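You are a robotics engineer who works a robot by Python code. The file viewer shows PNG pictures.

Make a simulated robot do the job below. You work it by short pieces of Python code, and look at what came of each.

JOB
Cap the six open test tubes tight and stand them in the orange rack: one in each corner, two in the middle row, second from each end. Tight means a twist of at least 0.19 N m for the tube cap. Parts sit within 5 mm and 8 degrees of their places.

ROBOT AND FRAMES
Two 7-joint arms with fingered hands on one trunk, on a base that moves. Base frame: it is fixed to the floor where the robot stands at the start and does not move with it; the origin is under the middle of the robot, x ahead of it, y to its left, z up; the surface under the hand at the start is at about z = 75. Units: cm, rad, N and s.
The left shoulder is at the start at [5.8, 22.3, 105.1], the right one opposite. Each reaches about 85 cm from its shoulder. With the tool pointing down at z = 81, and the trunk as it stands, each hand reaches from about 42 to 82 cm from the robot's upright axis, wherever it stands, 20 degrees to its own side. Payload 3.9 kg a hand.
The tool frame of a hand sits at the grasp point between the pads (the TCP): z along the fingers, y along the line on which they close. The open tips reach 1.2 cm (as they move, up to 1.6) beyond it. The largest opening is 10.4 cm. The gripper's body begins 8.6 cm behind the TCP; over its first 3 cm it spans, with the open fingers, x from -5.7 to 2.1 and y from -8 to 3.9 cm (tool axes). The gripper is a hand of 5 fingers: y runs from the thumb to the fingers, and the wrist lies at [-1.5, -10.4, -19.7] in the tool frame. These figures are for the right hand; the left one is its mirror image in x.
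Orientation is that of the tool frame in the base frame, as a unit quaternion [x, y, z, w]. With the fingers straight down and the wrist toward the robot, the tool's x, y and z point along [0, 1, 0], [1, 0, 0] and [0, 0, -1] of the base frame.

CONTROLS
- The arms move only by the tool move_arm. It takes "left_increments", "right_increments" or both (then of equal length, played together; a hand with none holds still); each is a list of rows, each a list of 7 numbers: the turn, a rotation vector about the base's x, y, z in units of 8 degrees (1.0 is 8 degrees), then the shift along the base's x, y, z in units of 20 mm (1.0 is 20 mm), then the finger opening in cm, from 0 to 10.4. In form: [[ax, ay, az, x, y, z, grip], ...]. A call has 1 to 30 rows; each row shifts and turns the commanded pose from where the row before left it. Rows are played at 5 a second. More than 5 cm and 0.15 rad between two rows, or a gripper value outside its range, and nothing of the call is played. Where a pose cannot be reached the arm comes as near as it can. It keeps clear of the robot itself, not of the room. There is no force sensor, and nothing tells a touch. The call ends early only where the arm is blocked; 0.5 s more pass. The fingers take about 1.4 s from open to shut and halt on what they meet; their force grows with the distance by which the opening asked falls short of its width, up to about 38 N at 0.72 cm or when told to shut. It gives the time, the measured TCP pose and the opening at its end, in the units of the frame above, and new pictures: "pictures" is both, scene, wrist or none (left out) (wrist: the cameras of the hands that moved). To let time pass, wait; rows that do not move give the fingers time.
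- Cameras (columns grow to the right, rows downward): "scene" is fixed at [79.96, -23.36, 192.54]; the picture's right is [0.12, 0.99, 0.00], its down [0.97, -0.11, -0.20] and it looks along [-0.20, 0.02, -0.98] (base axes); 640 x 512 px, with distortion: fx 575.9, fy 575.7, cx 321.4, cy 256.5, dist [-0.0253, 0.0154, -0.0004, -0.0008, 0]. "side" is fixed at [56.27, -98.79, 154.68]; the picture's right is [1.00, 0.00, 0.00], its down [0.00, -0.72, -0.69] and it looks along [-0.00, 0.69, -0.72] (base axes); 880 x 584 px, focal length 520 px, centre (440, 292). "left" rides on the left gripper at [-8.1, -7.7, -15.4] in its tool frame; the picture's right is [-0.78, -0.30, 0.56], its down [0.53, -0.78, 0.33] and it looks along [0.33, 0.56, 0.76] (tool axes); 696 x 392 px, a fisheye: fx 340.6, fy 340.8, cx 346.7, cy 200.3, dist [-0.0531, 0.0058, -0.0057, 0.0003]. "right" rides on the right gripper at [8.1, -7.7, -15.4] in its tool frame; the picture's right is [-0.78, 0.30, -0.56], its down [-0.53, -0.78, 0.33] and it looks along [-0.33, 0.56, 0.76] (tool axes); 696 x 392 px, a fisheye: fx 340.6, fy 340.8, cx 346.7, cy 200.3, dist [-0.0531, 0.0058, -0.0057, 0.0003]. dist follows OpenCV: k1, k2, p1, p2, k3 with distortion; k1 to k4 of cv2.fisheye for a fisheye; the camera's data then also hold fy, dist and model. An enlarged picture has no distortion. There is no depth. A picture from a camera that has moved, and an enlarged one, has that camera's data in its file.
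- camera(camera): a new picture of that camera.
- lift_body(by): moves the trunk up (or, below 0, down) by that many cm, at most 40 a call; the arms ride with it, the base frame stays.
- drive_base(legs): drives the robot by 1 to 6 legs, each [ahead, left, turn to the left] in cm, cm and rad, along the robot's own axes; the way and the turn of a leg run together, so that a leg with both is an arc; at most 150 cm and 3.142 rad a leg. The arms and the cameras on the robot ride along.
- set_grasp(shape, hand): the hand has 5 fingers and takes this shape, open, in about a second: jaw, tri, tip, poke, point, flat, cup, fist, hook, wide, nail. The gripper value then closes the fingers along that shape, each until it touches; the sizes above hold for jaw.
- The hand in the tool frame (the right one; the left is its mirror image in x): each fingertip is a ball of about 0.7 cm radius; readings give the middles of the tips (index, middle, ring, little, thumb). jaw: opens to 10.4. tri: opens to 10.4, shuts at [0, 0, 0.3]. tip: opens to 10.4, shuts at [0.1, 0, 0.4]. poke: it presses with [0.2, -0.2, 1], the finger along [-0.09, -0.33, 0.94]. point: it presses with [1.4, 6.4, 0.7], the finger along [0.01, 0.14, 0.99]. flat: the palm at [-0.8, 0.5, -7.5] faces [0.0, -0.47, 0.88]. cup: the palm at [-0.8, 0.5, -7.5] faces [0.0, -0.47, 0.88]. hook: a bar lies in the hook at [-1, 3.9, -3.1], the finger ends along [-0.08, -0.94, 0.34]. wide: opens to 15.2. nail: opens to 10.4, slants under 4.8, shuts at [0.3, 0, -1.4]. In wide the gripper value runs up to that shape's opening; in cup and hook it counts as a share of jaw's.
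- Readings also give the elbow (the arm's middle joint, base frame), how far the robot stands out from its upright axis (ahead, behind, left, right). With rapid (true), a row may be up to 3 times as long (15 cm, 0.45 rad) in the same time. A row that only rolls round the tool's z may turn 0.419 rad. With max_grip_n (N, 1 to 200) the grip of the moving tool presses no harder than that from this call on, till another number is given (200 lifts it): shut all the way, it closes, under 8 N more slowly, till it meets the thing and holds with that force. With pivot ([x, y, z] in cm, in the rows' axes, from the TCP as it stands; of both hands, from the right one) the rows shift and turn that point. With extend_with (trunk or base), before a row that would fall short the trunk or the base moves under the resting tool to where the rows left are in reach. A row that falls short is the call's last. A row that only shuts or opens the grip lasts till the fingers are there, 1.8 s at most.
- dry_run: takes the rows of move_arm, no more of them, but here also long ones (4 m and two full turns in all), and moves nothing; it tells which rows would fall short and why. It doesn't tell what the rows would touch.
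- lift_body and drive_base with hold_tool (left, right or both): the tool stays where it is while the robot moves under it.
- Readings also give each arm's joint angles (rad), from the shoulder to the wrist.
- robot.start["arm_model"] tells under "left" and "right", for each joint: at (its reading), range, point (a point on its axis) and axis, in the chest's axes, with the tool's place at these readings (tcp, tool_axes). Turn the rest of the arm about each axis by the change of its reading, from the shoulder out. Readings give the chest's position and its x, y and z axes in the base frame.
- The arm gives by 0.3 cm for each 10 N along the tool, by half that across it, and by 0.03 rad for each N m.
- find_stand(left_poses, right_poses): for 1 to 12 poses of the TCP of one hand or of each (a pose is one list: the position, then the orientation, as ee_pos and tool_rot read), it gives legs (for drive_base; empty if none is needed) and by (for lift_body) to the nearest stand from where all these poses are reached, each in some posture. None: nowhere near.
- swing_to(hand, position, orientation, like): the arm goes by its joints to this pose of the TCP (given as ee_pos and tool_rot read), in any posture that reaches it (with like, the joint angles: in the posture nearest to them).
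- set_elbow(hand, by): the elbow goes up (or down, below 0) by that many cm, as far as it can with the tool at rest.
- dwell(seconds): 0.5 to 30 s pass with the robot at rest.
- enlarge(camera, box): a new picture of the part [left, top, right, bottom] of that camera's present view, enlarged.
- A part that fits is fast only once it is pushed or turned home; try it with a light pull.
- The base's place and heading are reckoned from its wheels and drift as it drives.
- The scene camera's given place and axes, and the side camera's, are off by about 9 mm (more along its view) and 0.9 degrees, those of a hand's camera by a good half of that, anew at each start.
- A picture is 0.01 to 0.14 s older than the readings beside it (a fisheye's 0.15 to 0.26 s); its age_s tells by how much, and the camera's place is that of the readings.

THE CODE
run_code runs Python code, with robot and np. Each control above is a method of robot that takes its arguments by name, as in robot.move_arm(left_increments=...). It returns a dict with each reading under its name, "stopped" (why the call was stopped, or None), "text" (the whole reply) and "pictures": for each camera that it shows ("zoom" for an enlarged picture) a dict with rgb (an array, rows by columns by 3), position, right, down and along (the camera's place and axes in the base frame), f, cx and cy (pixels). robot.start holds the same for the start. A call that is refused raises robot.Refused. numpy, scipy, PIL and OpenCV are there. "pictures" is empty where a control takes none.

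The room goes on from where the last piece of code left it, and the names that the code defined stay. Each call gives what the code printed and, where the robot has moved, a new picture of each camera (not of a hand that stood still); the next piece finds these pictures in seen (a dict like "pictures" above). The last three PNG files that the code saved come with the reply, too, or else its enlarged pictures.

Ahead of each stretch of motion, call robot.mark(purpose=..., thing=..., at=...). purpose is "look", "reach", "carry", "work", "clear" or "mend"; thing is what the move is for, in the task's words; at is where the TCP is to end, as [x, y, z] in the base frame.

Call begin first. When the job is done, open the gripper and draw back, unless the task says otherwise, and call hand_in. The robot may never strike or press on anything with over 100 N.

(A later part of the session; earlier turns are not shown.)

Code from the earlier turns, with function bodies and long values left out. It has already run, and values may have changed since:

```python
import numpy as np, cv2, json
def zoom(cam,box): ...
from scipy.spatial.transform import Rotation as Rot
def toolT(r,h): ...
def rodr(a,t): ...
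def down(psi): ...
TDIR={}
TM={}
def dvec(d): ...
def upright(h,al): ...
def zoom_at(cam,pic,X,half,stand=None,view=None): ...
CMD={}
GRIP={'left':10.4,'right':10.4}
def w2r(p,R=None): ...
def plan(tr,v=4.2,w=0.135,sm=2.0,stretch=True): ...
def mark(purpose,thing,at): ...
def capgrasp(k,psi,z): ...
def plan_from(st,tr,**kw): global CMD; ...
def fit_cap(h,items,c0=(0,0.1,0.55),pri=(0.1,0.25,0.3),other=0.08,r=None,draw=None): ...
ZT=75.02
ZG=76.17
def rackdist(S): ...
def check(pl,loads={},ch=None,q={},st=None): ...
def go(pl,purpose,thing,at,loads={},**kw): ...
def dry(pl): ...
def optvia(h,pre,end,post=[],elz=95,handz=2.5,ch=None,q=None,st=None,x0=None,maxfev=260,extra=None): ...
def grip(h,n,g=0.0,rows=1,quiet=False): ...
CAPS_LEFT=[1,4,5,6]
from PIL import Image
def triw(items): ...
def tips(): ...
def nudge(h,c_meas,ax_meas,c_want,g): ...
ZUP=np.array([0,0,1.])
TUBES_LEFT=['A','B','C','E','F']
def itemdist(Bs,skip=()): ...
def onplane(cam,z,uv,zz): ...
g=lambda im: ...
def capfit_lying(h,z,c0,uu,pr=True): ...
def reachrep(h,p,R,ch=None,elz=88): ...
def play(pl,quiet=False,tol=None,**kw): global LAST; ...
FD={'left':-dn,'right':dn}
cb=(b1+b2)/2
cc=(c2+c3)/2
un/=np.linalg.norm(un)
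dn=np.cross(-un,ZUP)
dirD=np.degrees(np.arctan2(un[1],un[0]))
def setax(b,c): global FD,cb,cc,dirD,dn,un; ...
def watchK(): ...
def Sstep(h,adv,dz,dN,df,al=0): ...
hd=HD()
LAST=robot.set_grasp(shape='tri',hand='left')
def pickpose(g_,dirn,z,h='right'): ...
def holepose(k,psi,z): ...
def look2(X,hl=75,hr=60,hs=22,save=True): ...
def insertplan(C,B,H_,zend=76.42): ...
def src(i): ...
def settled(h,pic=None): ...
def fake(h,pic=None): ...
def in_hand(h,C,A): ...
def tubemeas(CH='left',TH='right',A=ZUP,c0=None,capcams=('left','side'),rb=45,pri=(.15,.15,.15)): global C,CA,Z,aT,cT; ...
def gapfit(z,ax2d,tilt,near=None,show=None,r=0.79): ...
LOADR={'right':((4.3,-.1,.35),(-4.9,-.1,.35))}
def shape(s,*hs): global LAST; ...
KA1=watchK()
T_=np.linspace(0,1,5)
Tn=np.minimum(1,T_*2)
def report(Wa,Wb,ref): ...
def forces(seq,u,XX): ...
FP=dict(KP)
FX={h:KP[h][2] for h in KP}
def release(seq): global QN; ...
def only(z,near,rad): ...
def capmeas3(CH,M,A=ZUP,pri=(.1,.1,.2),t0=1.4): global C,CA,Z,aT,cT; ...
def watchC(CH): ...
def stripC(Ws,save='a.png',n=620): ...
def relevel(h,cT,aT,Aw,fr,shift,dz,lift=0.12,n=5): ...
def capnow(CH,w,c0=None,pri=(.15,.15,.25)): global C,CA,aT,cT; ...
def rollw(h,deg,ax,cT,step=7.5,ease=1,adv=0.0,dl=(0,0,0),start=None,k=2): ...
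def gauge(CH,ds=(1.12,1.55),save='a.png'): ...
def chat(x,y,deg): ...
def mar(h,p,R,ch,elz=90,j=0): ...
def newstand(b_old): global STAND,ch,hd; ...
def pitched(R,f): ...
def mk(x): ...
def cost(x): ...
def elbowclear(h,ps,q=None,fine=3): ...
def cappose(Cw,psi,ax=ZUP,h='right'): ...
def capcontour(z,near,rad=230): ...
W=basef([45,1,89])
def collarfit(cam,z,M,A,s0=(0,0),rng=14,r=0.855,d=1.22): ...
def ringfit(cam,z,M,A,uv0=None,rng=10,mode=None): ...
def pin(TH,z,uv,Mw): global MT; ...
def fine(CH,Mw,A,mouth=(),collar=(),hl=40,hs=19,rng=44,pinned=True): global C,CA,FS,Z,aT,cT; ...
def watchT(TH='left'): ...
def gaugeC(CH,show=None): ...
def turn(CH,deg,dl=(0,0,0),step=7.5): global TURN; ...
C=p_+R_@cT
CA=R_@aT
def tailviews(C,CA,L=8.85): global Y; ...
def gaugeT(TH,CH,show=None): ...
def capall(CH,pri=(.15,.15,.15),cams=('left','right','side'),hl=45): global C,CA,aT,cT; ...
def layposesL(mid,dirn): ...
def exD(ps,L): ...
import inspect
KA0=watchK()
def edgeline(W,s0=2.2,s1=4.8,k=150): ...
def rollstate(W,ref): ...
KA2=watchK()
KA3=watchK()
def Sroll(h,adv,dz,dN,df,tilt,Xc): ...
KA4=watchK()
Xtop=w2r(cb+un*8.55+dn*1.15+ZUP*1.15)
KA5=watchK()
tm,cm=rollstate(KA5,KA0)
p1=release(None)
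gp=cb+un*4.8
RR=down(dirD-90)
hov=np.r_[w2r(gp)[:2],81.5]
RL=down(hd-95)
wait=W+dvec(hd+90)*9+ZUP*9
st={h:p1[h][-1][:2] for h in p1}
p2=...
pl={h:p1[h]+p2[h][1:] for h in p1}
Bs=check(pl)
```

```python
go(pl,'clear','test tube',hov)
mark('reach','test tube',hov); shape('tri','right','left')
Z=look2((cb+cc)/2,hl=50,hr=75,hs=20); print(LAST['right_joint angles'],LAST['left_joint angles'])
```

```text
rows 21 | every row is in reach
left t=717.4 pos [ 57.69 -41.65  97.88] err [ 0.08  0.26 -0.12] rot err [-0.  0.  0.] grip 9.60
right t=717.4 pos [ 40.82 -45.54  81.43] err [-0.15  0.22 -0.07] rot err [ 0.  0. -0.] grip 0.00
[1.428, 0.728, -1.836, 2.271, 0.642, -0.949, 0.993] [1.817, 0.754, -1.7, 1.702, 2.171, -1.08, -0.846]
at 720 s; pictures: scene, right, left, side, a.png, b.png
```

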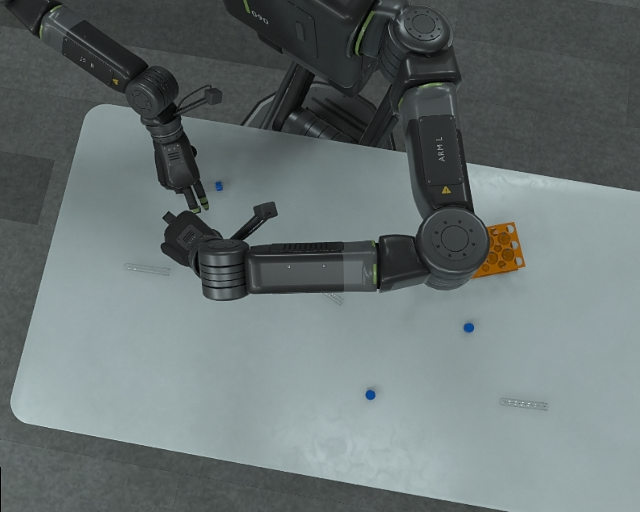

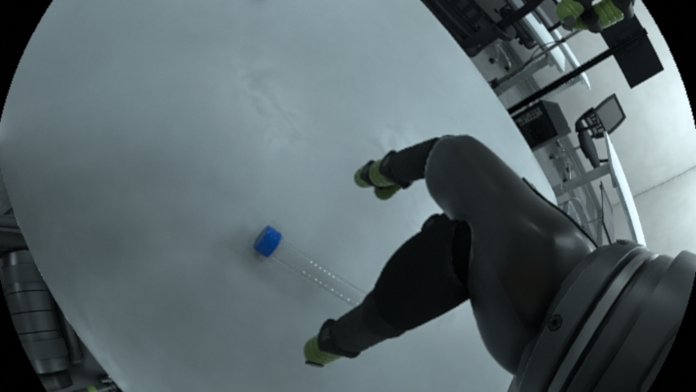

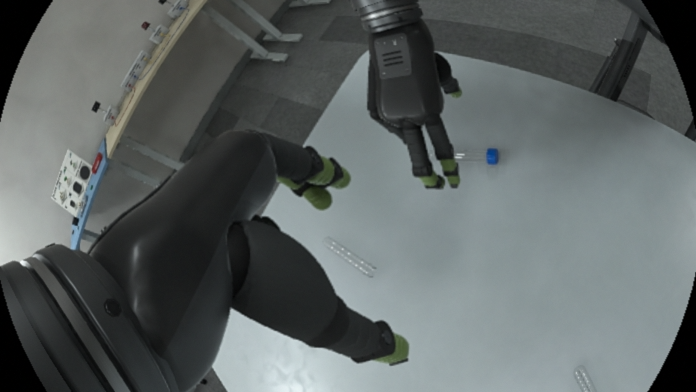

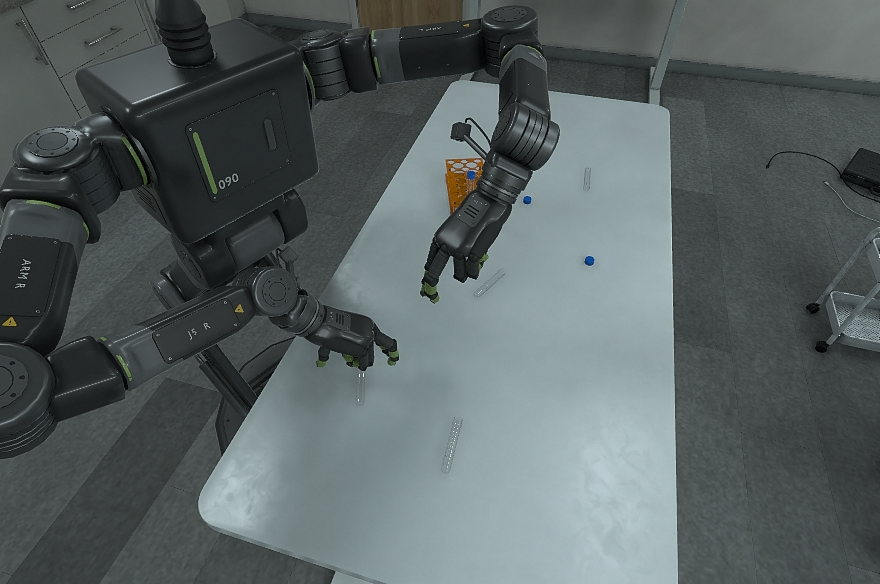

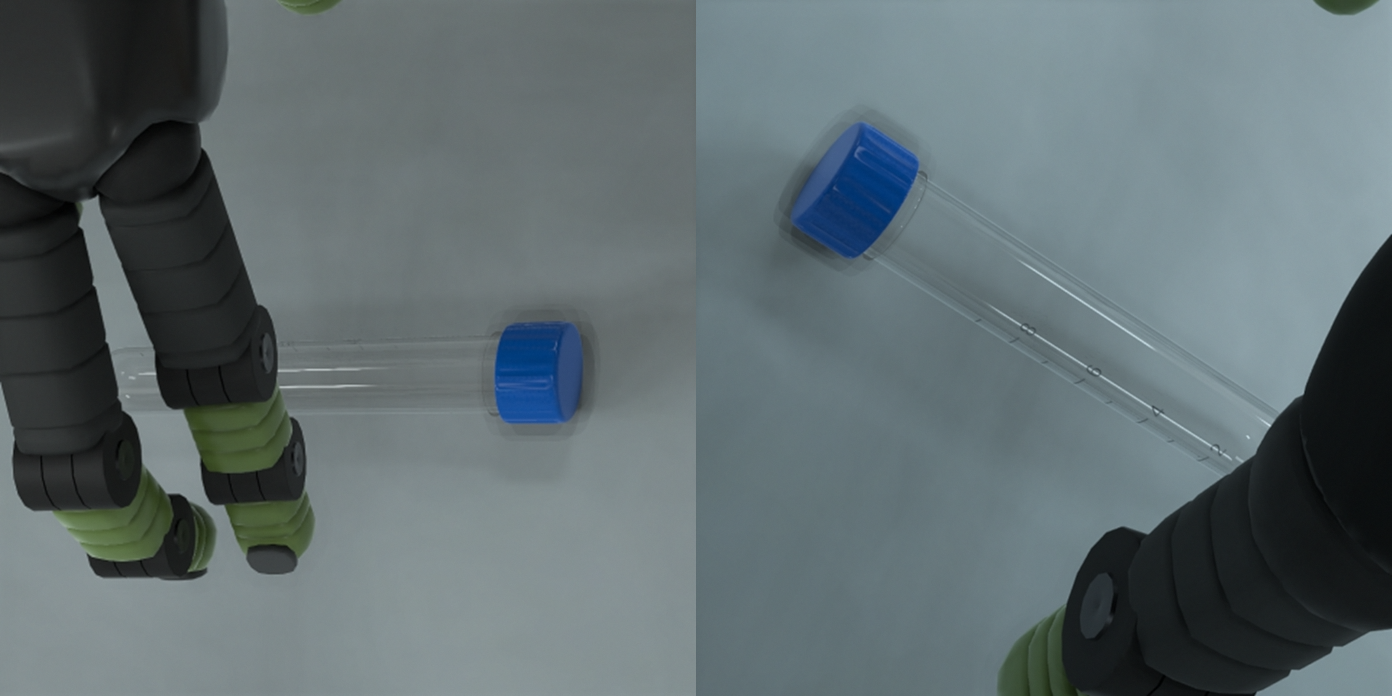

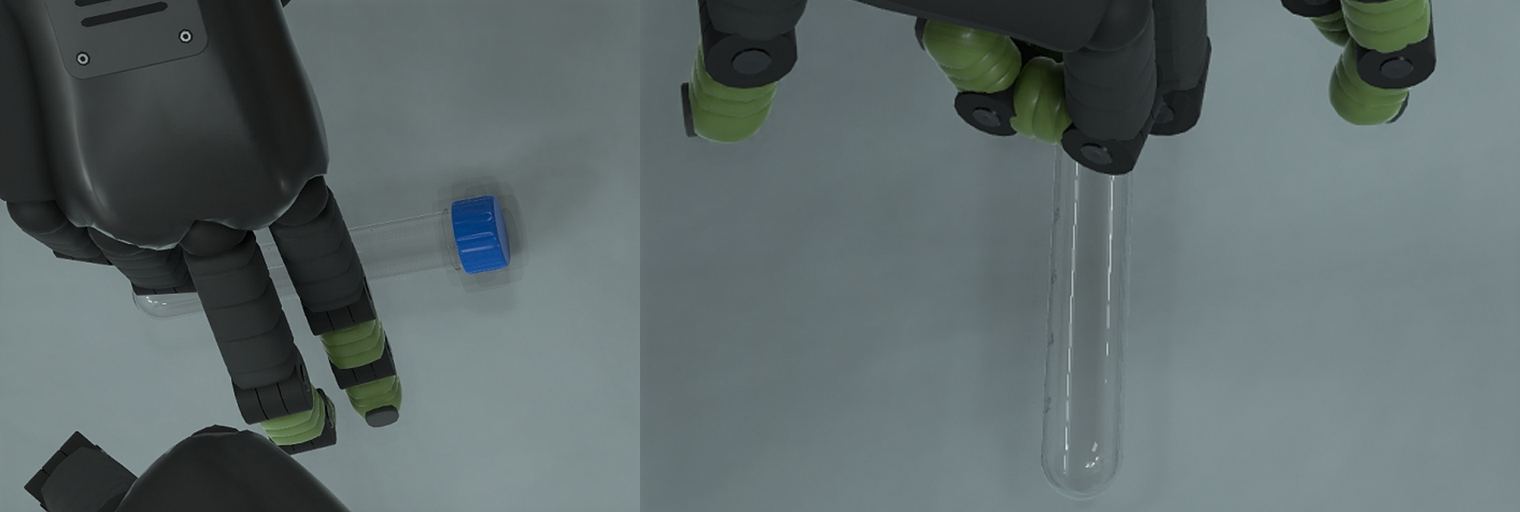

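```python
gapfit(Z['right'],np.array([.83,.56]),15,r=0.855); gapfit(Z['left'],np.array([-1,.02]),20,r=0.855)
c1,a1,_=capfit_lying('right',Z['right'],cc,un); c2,a2,_=capfit_lying('scene',Z['scene'],cc,un)
b1=onplane('right',Z['right'],(1256-696,443),ZT+0.775); b2=onplane('scene',Z['scene'],(160,291),ZT+0.775); b3=onplane('side',Z['side'],(1081-640,460+36),ZT+0.775); print(b1,b2,b3)
b1=c1+(b1-c1)/np.linalg.norm(b1-c1)*8.78
setax((b1+b2+b3)/3,(c1+c2)/2)
pg,Rg=pickpose(cb+un*4.8,dirD,76.25); pg=pg+[0.15,0,0.03]
pl=plan({'right':[(pg+ZUP*2.6,Rg,3.6,5),(pg+ZUP*0.4,Rg,3.1,2),(pg,Rg,3.0,2)],'left':[(*CMD['left'],3.8,6)]},sm=1.5,stretch=False); Bs=check(pl); itemdist(Bs)
print(CMD['right'][0]-w2r(settled('right')[0]))
```

```text
collar line 0.816 below cap centre; tilt 12 cost 4 score 213
collar line 1.208 below cap centre; tilt -15 cost 7 score 28
right cap [ 40.86 -41.87  75.99] dir 95.5 cost 16.6
scene cap [ 41.01 -41.82  75.99] dir 94.0 cost 3.1
[ 41.53 -50.67  75.8 ] [ 41.6  -50.54  75.8 ] [ 41.61 -50.56  75.8 ]
tail [ 41.58 -50.57] cap [ 40.94 -41.84] len 8.75 dir 94.2
left: arm-table 33.3 hand-table 21.8 rack 26.3(row 0) joint margin 0.70(j5) maxdq 0.00 ikerr 0.000 end q [ 1.82  0.75 -1.7   1.7   2.17 -1.08 -0.84] elbow [ 67.  -6. 118.]
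right: arm-table 16.3 hand-table 0.1 rack 43.1(row 0) joint margin 0.25(j4) maxdq 0.03 ikerr 0.000 end q [ 1.29  0.7  -1.86  2.18  0.46 -0.9   1.05] elbow [ 10. -69. 104.]
left-right clearance [ 9.2  9.4 10.  10.6 11.3 11.9 12.7 13.6 14.2 14.4 14.5 14.5]
left to loose parts 21.8 (row 0)
right to loose parts 13.0 (row 0)
[ 0.24 -0.25 -0.05]
at 720 s; pictures: none, as the robot has not moved
```

```python
go(pl,'reach','test tube',pg); p_,R_=settled('right'); print(p_,R_.T@(cb+un*4.8+ZUP*0.11-p_))
z=zoom_at('right',robot.camera(camera='right')['pictures']['right'],cb+un*6,60); Image.fromarray(g(z['rgb'])).save('a.png')
```

```text
rows 11 | every row is in reach
right t=722.0 pos [ 41.16 -45.53  76.29] err [-0.14  0.22  0.01] rot err [0. 0. 0.] grip 3.10
left t=722.0 pos [ 57.71 -41.64  97.87] err [ 0.1   0.27 -0.13] rot err [-0.  0.  0.] grip 3.83
[ 41.45 -45.67  76.25] [-0.1  -0.24  0.34]
at 722 s; pictures: scene, right, left, side, a.png
```

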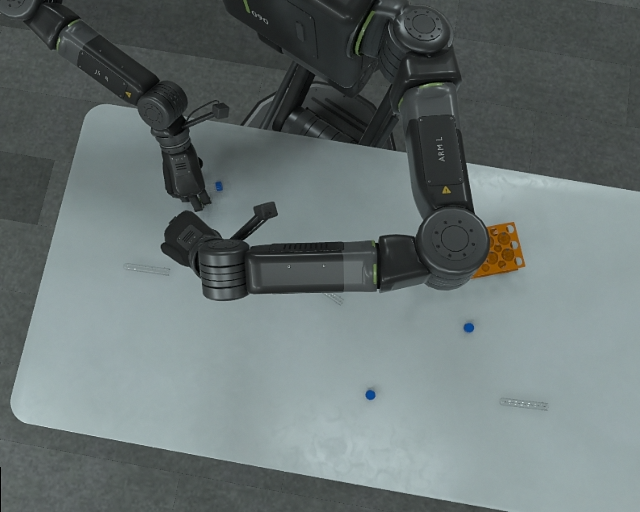

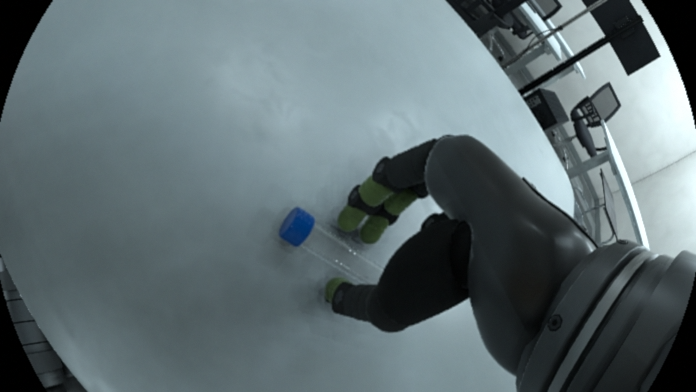

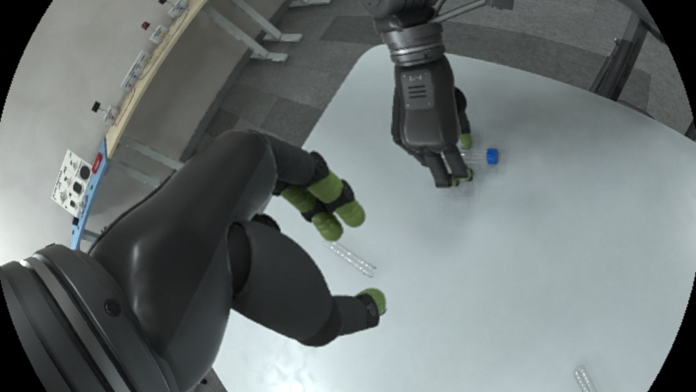

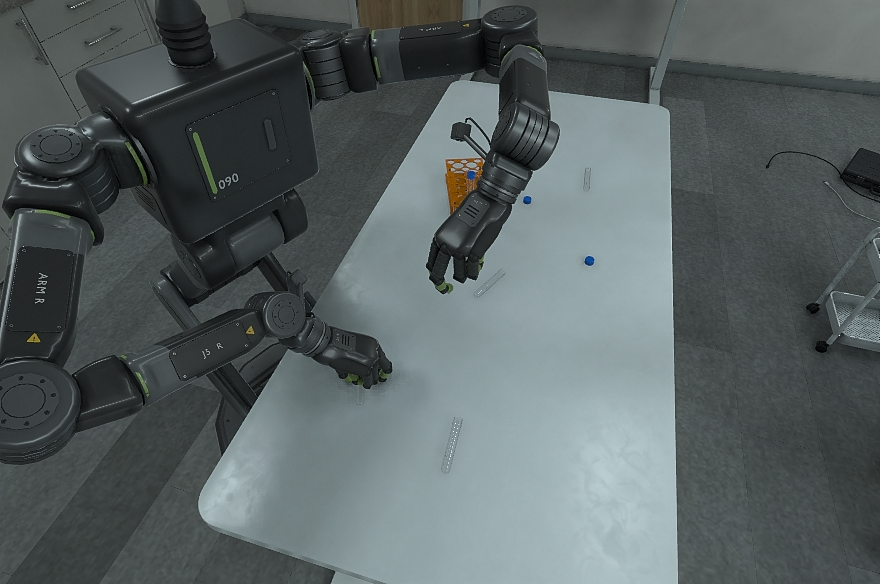

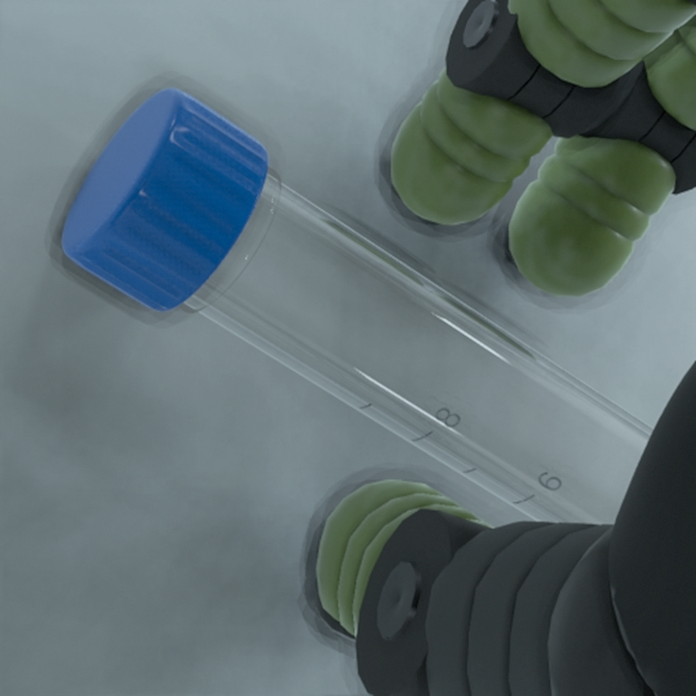

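```python
gapfit(z,np.array([.83,.56]),15,r=0.855)
mark('reach','test tube',pg); grip('right',8); tips(); assert 0.65<LAST['right_grip_width']<1.6
TG=np.array([0,-0.1,0.35]); p,R=CMD['right']; RU=upright('right',hd+120); pU=W-RU@TG
wr=optvia('right',[(p+ZUP*0.5,R,0.0,2),(p+ZUP*3.0,R,0.0,2)],(pU,RU,0.0),elz=88,maxfev=80)
CT=np.array([0,0.13,0.15]); RL=down(hd-95); pLh=W+ZUP*(3.95+2.6)-RL@CT
pl=plan({'right':wr,'left':[(None,None,3.8,10),(pLh+ZUP*2,RL,3.8,7),(pLh,RL,3.6,2)]},sm=2); Bs=check(pl,loads=LOADR); itemdist(Bs); d_=dry(pl)
```

```text
collar line 0.816 below cap centre; tilt 15 cost 9 score 170
right t=723.4 pos [ 41.12 -45.54  76.31] err [-0.18  0.21  0.03] rot err [ 0.  0. -0.] grip 1.15
left w 3.86 [[-0.95, 2.62, 0.42], [0.93, 2.62, 0.4], [0.02, -2.67, 0.29]]
right w 1.15 [[0.94, 1.13, 0.36], [-0.9, 1.22, 0.43], [-0.04, -1.43, 0.32]]
right via [-0.03  0.07  0.02 -0.07  0.48 -0.14] cost 0.59
left: arm-table 33.3 hand-table 19.5 rack 26.3(row 0) joint margin 0.70(j5) maxdq 0.03 ikerr 0.000 end q [ 1.79  0.52 -1.74  1.65  2.1  -0.95 -0.7 ] elbow [ 66. -13. 118.]
right: arm-table 8.0 hand-table -0.1 rack 42.3(row 8) joint margin 0.29(j4) maxdq 0.16 ikerr 0.000 end q [ 0.73  0.59 -0.98  1.43  2.55 -0.8  -0.16] elbow [  8. -62.  92.]
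left-right clearance [14.5 14.4 14.3 14.  13.4 12.6 11.7 10.9 10.4 10.1  8.9  7.5  6.6  6.5  6.9  6.8  5.7  4.9  4.   2.8  1.8  1.5]
left to loose parts 19.7 (row 21)
right to loose parts 8.2 (row 21)
rows 21 | every row is in reach
at 723 s; pictures: scene, right, side
```

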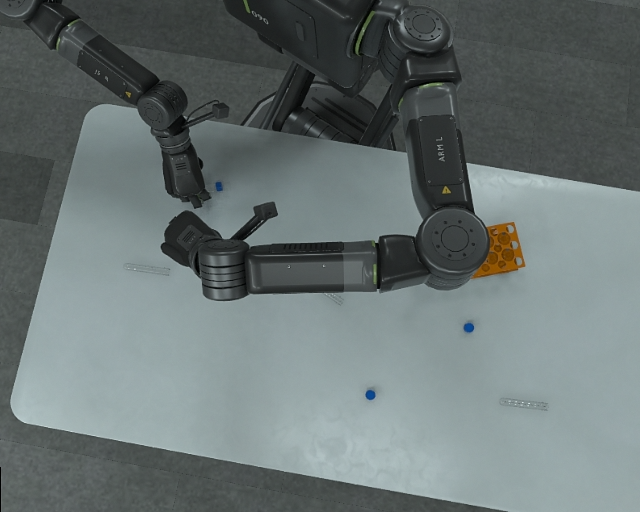

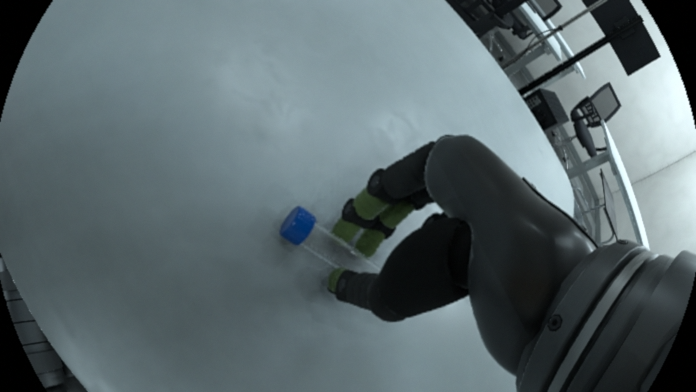

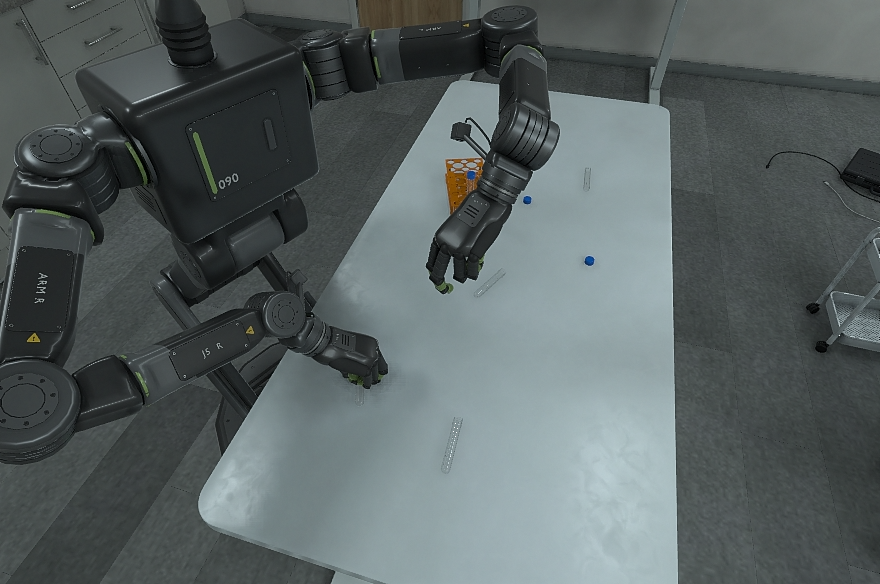

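```python
go(pl,'carry','test tube',pU); tips(); print(LAST['right_joint angles'])
cT=np.array([0,0.13,2.75]); A2=tubemeas(pri=(.4,.4,.4),rb=45); x_,a_=in_hand('right',C,A2)
```

```text
rows 21 | every row is in reach
right t=728.8 pos [ 51.52 -48.88  89.01] err [-0.11  0.09  0.01] rot err [ 0. -0. -0.] grip 1.06
left t=728.8 pos [ 51.79 -48.7   95.79] err [ 0.09 -0.18  0.09] rot err [-0.  0.  0.] grip 3.66
left w 3.66 [[-0.96, 2.53, 0.46], [0.86, 2.5, 0.35], [0.02, -2.63, 0.31]]
right w 1.06 [[0.94, 1.13, 0.36], [-0.89, 1.06, 0.36], [0.06, -1.44, 0.29]]
[0.705, 0.578, -0.948, 1.436, 2.506, -0.798, -0.14]
cap centre [-0.21 -0.02  2.83] +- [0.03 0.03 0.08] tilt deg (x,y) [3.9 0.6] +- [1.7 1.7] shifts [ 0.   -0.    0.12  0.27] cost 6.5
tube axis deg [ 2.4 -3.6] resid [13.9  1.7 11.3] offsets px [np.float64(17.25), np.float64(3.25), np.float64(8.25)]
tube in right [ 0.   -0.13  0.52] axis [ 1.    0.05 -0.05] cap at x=3.97
at 729 s; pictures: scene, right, left, side, a.png
```

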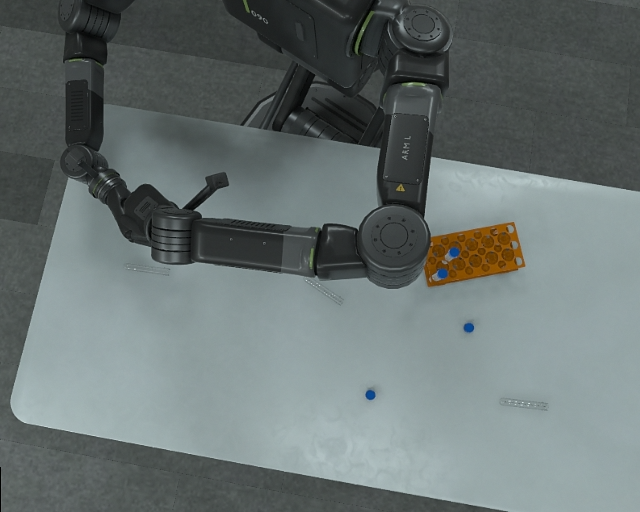

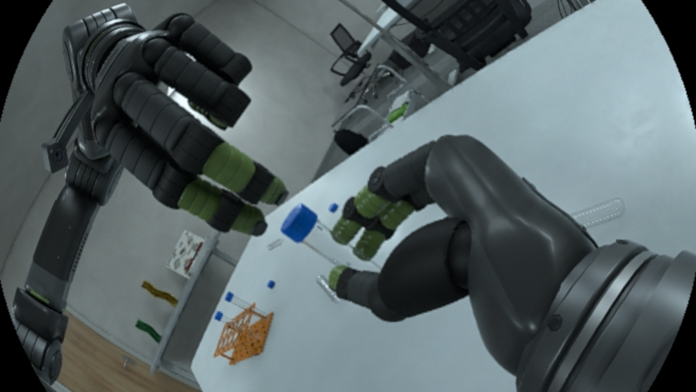

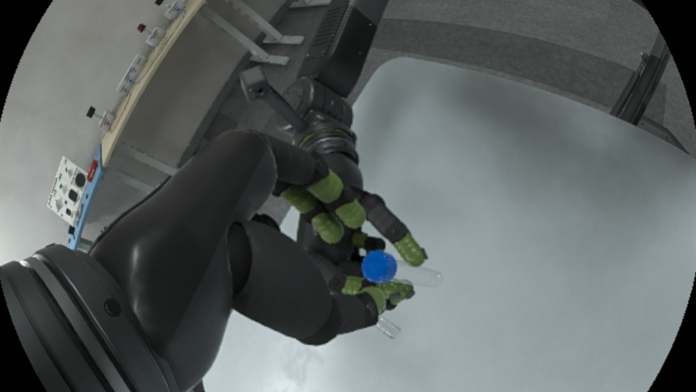

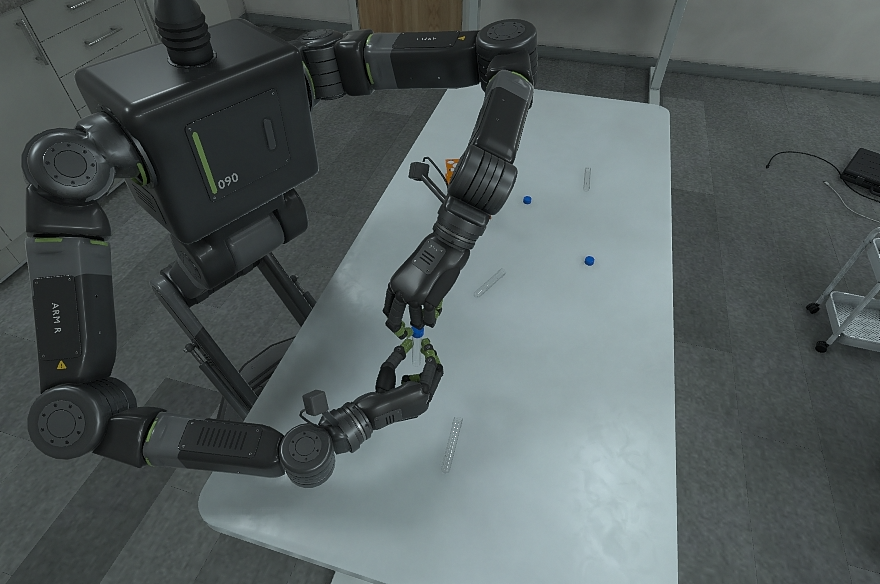

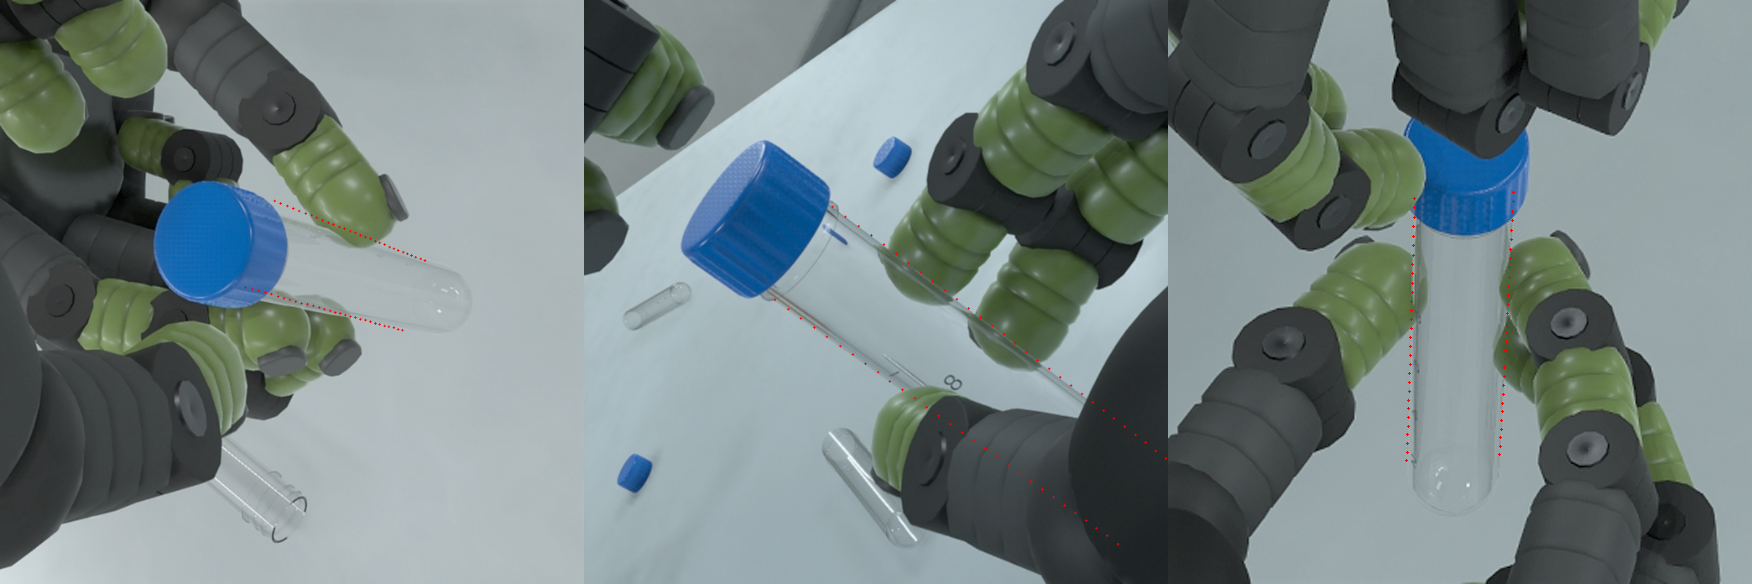

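```python
B=triw([('left',Z['left'],(438*696/584,297*696/584)),('side',Z['side'],(1452-1168+148,476))]); Ax=(C-B)/np.linalg.norm(C-B); print(np.degrees(Ax[:2]),np.degrees(CA[:2]),np.linalg.norm(C-B))
Ax=Ax+CA*0.5; Ax/=np.linalg.norm(Ax); p_,R_=settled('left'); CT=np.array([0,0.1,0.22]); wp=nudge('left',cT,R_.T@-Ax,CT,2.8); print(wp[0]-CMD['left'][0],np.degrees(Rot.from_matrix(wp[1]@CMD['left'][1].T).as_rotvec()))
assert np.degrees(np.arccos(Ax[2]))<6
pl=plan({'left':[(wp[0]+Ax*1.2,wp[1],3.4,2),wp+(2,)]},sm=1.2); mark('reach','tube cap',wp[0]); play(pl)
z=zoom('left',[305,205,405,305]); c,a,ims=fit_cap('left',[('left',z)],c0=CT,pri=(.3,.3,.1),r=fake('left')); Image.fromarray(g(z['rgb'])).save('a.png')
print(TM,TDIR,TUBES_LEFT,CAPS_LEFT); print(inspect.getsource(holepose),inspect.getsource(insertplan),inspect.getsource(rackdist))
```

```text
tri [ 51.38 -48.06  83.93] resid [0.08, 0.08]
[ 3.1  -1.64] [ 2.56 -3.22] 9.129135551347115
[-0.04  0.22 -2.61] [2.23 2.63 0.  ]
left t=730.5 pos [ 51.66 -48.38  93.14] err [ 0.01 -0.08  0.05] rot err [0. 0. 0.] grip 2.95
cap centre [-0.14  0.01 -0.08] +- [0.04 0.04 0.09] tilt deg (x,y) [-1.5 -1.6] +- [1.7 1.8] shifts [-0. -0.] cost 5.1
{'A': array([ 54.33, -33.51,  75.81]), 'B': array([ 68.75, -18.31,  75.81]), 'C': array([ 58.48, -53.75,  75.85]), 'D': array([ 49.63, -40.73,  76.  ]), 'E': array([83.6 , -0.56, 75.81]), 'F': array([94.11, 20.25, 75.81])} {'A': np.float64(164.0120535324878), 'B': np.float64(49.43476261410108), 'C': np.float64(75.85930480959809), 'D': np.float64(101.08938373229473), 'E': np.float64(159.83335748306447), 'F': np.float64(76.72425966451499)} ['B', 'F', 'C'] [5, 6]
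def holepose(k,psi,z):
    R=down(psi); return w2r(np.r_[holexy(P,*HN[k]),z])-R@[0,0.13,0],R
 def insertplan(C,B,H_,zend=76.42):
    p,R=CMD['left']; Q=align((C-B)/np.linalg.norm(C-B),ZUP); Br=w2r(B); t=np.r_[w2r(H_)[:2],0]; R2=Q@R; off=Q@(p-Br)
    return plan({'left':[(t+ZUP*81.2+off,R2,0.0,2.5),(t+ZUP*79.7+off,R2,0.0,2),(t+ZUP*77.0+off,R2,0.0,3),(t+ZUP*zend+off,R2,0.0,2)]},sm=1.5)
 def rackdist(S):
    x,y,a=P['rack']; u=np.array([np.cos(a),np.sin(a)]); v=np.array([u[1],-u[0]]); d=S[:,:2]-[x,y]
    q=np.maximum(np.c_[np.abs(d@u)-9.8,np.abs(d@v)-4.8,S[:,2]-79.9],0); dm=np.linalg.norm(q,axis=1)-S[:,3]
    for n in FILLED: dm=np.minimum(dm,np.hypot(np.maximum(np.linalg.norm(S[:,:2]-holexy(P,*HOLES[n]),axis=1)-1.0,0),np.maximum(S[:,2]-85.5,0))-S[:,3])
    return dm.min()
at 731 s; pictures: scene, left, side, a.png
```

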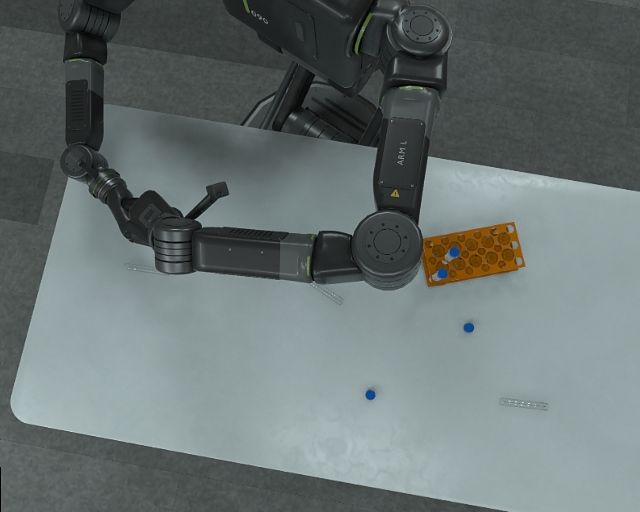

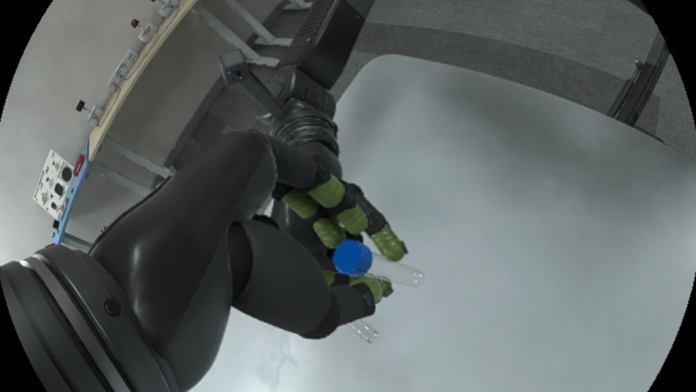

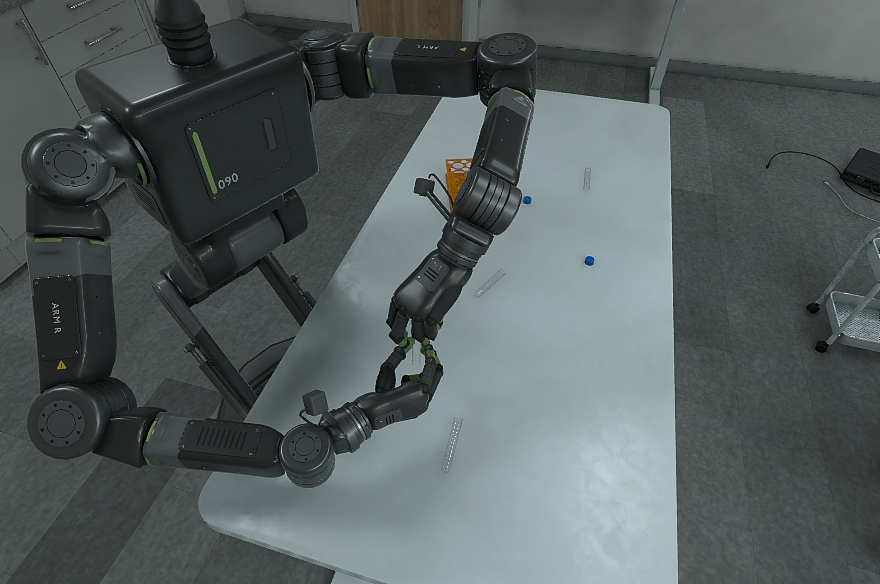

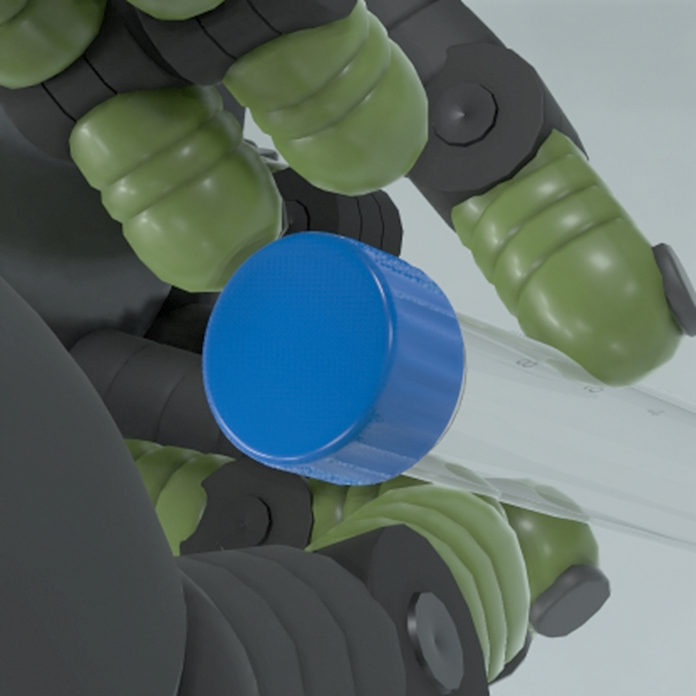

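```python
p,R=CMD['left']; q=p+R@[-0.11,-0.06,-0.24]; mark('reach','tube cap',q); play({'left':[(p,R,GRIP['left']),(q,R,2.6),(q,R,0.0)]},max_grip_n=10); tips(); assert LAST['left_grip_width']>1.0
z=zoom('left',[305,205,405,305]); c,a,ims=fit_cap('left',[('left',z)],c0=CT,pri=(.3,.3,.1),r=fake('left')); Image.fromarray(g(z['rgb'])).save('a.png')
for ps in range(-130,-20,15): print(ps,reachrep('left',holepose('d',ps,85)[0],down(ps),elz=94))
for ps in range(-150,40,20): print('cap5',ps,reachrep('left',w2r(capgrasp(5,ps,ZG)[0]),down(ps),elz=94))
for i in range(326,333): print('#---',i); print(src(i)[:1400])
```

```text
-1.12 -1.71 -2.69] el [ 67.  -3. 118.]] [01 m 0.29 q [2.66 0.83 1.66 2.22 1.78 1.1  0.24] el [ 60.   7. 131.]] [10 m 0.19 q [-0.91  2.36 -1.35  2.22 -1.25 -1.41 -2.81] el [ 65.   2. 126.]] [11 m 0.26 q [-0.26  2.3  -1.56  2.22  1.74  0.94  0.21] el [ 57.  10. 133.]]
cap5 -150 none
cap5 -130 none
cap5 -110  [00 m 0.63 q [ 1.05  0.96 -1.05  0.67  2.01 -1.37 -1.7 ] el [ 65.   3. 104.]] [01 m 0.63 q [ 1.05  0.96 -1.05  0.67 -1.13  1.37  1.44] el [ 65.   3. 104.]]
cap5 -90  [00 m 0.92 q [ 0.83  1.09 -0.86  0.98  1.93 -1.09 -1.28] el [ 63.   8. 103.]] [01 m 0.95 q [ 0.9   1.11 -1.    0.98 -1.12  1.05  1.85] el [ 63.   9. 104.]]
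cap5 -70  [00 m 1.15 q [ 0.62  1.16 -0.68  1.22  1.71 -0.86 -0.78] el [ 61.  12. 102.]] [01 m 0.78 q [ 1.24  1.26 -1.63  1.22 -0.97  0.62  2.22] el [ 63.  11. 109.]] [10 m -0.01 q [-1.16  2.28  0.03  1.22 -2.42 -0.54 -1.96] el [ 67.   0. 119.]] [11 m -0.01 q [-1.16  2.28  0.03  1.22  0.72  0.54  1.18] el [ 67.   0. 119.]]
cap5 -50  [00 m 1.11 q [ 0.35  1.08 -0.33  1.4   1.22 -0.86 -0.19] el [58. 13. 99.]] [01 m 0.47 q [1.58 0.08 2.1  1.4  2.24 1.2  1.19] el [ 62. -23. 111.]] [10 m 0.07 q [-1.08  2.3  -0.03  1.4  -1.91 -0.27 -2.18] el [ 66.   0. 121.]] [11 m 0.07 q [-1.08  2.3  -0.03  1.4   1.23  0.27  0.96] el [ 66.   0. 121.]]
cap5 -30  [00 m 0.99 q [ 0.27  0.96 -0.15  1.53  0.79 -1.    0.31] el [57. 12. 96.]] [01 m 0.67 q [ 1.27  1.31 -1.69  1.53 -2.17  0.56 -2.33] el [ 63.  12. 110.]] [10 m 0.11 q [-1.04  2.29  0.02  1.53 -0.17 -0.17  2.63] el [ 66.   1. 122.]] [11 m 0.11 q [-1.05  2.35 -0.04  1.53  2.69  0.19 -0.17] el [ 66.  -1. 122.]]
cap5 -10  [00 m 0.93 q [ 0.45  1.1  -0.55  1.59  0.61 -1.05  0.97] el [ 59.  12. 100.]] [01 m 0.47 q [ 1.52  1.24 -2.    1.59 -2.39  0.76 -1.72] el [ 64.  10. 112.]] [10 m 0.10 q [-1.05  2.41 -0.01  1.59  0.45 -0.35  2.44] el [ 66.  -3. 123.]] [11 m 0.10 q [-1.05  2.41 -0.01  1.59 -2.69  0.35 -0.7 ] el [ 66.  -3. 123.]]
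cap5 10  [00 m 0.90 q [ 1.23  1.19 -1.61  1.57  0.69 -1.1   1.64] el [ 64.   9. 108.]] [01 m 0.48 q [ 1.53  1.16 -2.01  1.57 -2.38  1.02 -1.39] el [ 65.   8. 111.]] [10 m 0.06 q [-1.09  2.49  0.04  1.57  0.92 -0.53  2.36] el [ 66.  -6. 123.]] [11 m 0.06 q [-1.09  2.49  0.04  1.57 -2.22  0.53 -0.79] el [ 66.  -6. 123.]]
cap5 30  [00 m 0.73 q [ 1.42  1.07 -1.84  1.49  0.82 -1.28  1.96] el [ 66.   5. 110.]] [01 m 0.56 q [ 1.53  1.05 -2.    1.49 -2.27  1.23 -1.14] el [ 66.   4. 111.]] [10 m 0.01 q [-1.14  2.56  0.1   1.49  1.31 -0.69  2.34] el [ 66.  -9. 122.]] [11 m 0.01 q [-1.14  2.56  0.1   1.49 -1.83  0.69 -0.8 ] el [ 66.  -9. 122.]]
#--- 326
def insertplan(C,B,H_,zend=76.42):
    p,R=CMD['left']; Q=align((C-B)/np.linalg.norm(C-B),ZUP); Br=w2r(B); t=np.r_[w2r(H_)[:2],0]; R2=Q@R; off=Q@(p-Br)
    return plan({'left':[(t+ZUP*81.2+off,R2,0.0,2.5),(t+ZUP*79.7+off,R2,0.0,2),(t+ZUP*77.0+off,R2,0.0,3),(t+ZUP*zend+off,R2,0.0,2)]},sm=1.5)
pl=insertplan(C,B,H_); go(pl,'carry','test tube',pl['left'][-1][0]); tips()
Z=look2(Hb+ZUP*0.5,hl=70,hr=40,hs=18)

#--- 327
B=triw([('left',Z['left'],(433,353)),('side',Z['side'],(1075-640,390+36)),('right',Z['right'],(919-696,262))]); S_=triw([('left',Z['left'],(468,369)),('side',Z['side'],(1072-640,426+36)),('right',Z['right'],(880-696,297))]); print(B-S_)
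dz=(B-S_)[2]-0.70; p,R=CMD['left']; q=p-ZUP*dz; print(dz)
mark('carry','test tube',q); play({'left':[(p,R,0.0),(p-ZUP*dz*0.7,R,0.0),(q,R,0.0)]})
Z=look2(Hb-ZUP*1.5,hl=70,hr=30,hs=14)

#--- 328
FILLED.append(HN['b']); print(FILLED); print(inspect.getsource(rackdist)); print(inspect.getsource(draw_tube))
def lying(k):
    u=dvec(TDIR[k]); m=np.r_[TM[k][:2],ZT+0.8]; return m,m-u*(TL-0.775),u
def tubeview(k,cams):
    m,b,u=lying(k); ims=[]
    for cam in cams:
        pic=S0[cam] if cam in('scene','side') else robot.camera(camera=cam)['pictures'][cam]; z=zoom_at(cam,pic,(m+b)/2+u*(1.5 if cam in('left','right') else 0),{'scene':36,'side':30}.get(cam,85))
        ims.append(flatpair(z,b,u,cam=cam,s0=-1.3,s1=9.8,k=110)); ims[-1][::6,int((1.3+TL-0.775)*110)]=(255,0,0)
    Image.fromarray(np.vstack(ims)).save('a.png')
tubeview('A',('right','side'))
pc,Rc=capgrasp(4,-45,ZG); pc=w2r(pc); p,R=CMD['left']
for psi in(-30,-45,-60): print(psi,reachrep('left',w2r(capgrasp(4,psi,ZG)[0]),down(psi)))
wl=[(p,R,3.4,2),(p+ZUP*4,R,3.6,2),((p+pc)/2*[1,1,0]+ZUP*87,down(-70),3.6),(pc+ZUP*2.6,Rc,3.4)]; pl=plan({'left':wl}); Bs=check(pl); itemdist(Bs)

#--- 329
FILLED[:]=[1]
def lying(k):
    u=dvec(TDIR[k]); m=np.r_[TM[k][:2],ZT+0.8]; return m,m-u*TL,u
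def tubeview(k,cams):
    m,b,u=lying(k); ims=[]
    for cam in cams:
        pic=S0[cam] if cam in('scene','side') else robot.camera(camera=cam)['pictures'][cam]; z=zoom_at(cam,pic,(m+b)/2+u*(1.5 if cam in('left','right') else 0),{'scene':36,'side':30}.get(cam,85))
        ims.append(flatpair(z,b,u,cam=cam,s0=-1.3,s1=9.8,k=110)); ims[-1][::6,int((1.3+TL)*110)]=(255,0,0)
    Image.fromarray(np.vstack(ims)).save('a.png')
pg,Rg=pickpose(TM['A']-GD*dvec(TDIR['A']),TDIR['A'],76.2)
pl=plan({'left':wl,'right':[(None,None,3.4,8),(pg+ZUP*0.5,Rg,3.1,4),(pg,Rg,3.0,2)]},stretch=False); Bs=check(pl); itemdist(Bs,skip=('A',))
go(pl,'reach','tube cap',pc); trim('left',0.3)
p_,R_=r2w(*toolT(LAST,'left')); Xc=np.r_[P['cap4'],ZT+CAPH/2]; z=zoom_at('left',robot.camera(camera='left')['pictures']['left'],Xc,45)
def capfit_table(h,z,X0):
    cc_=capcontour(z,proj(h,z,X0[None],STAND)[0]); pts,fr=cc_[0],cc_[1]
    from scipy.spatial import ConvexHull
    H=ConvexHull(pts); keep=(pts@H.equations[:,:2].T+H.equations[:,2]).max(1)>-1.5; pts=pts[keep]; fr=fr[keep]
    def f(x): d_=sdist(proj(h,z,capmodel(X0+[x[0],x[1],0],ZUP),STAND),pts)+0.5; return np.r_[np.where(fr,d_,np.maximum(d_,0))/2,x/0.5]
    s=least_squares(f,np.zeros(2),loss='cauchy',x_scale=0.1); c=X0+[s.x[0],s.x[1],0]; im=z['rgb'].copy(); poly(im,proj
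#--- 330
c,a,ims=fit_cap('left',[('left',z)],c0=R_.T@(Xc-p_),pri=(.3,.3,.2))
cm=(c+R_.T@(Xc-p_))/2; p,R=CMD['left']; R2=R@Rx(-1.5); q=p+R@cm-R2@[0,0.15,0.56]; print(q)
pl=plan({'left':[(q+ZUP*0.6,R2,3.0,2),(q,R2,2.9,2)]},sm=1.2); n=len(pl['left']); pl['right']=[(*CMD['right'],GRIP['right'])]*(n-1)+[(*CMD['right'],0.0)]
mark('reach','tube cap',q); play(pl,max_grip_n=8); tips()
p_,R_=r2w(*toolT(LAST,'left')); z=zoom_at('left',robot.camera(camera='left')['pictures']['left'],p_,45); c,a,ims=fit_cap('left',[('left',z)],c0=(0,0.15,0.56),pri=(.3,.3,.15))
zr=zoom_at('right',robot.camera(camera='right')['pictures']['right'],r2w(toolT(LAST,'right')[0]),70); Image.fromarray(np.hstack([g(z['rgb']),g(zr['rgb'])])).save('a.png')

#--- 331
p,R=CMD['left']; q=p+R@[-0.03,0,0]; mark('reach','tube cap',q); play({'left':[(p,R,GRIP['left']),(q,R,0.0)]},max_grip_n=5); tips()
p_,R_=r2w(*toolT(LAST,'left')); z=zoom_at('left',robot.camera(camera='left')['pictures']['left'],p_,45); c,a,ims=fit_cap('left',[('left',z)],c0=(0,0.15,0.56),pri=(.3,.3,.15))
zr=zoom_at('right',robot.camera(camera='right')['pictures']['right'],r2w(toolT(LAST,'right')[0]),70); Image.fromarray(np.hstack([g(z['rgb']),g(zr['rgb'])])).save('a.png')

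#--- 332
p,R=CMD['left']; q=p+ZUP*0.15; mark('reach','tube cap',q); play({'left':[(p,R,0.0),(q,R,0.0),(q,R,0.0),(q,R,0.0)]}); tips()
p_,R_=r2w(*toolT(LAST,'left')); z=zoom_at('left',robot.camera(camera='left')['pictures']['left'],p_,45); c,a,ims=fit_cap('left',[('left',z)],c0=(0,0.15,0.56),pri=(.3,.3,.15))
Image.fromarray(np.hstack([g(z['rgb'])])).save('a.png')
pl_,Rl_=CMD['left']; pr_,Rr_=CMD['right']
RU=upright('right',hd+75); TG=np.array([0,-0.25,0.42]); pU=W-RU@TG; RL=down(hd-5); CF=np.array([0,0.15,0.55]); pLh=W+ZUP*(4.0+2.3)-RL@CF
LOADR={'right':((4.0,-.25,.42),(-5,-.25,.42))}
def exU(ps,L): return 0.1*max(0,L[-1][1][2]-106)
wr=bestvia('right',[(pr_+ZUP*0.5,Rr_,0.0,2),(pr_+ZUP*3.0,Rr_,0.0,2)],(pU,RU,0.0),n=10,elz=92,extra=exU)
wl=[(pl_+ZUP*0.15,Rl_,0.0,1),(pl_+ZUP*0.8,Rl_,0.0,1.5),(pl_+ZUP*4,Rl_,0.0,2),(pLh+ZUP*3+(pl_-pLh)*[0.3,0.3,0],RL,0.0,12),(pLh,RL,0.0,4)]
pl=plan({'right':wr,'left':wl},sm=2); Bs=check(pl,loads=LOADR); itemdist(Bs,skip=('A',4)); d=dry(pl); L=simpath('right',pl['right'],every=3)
at 732 s; pictures: scene, left, side, a.png
```

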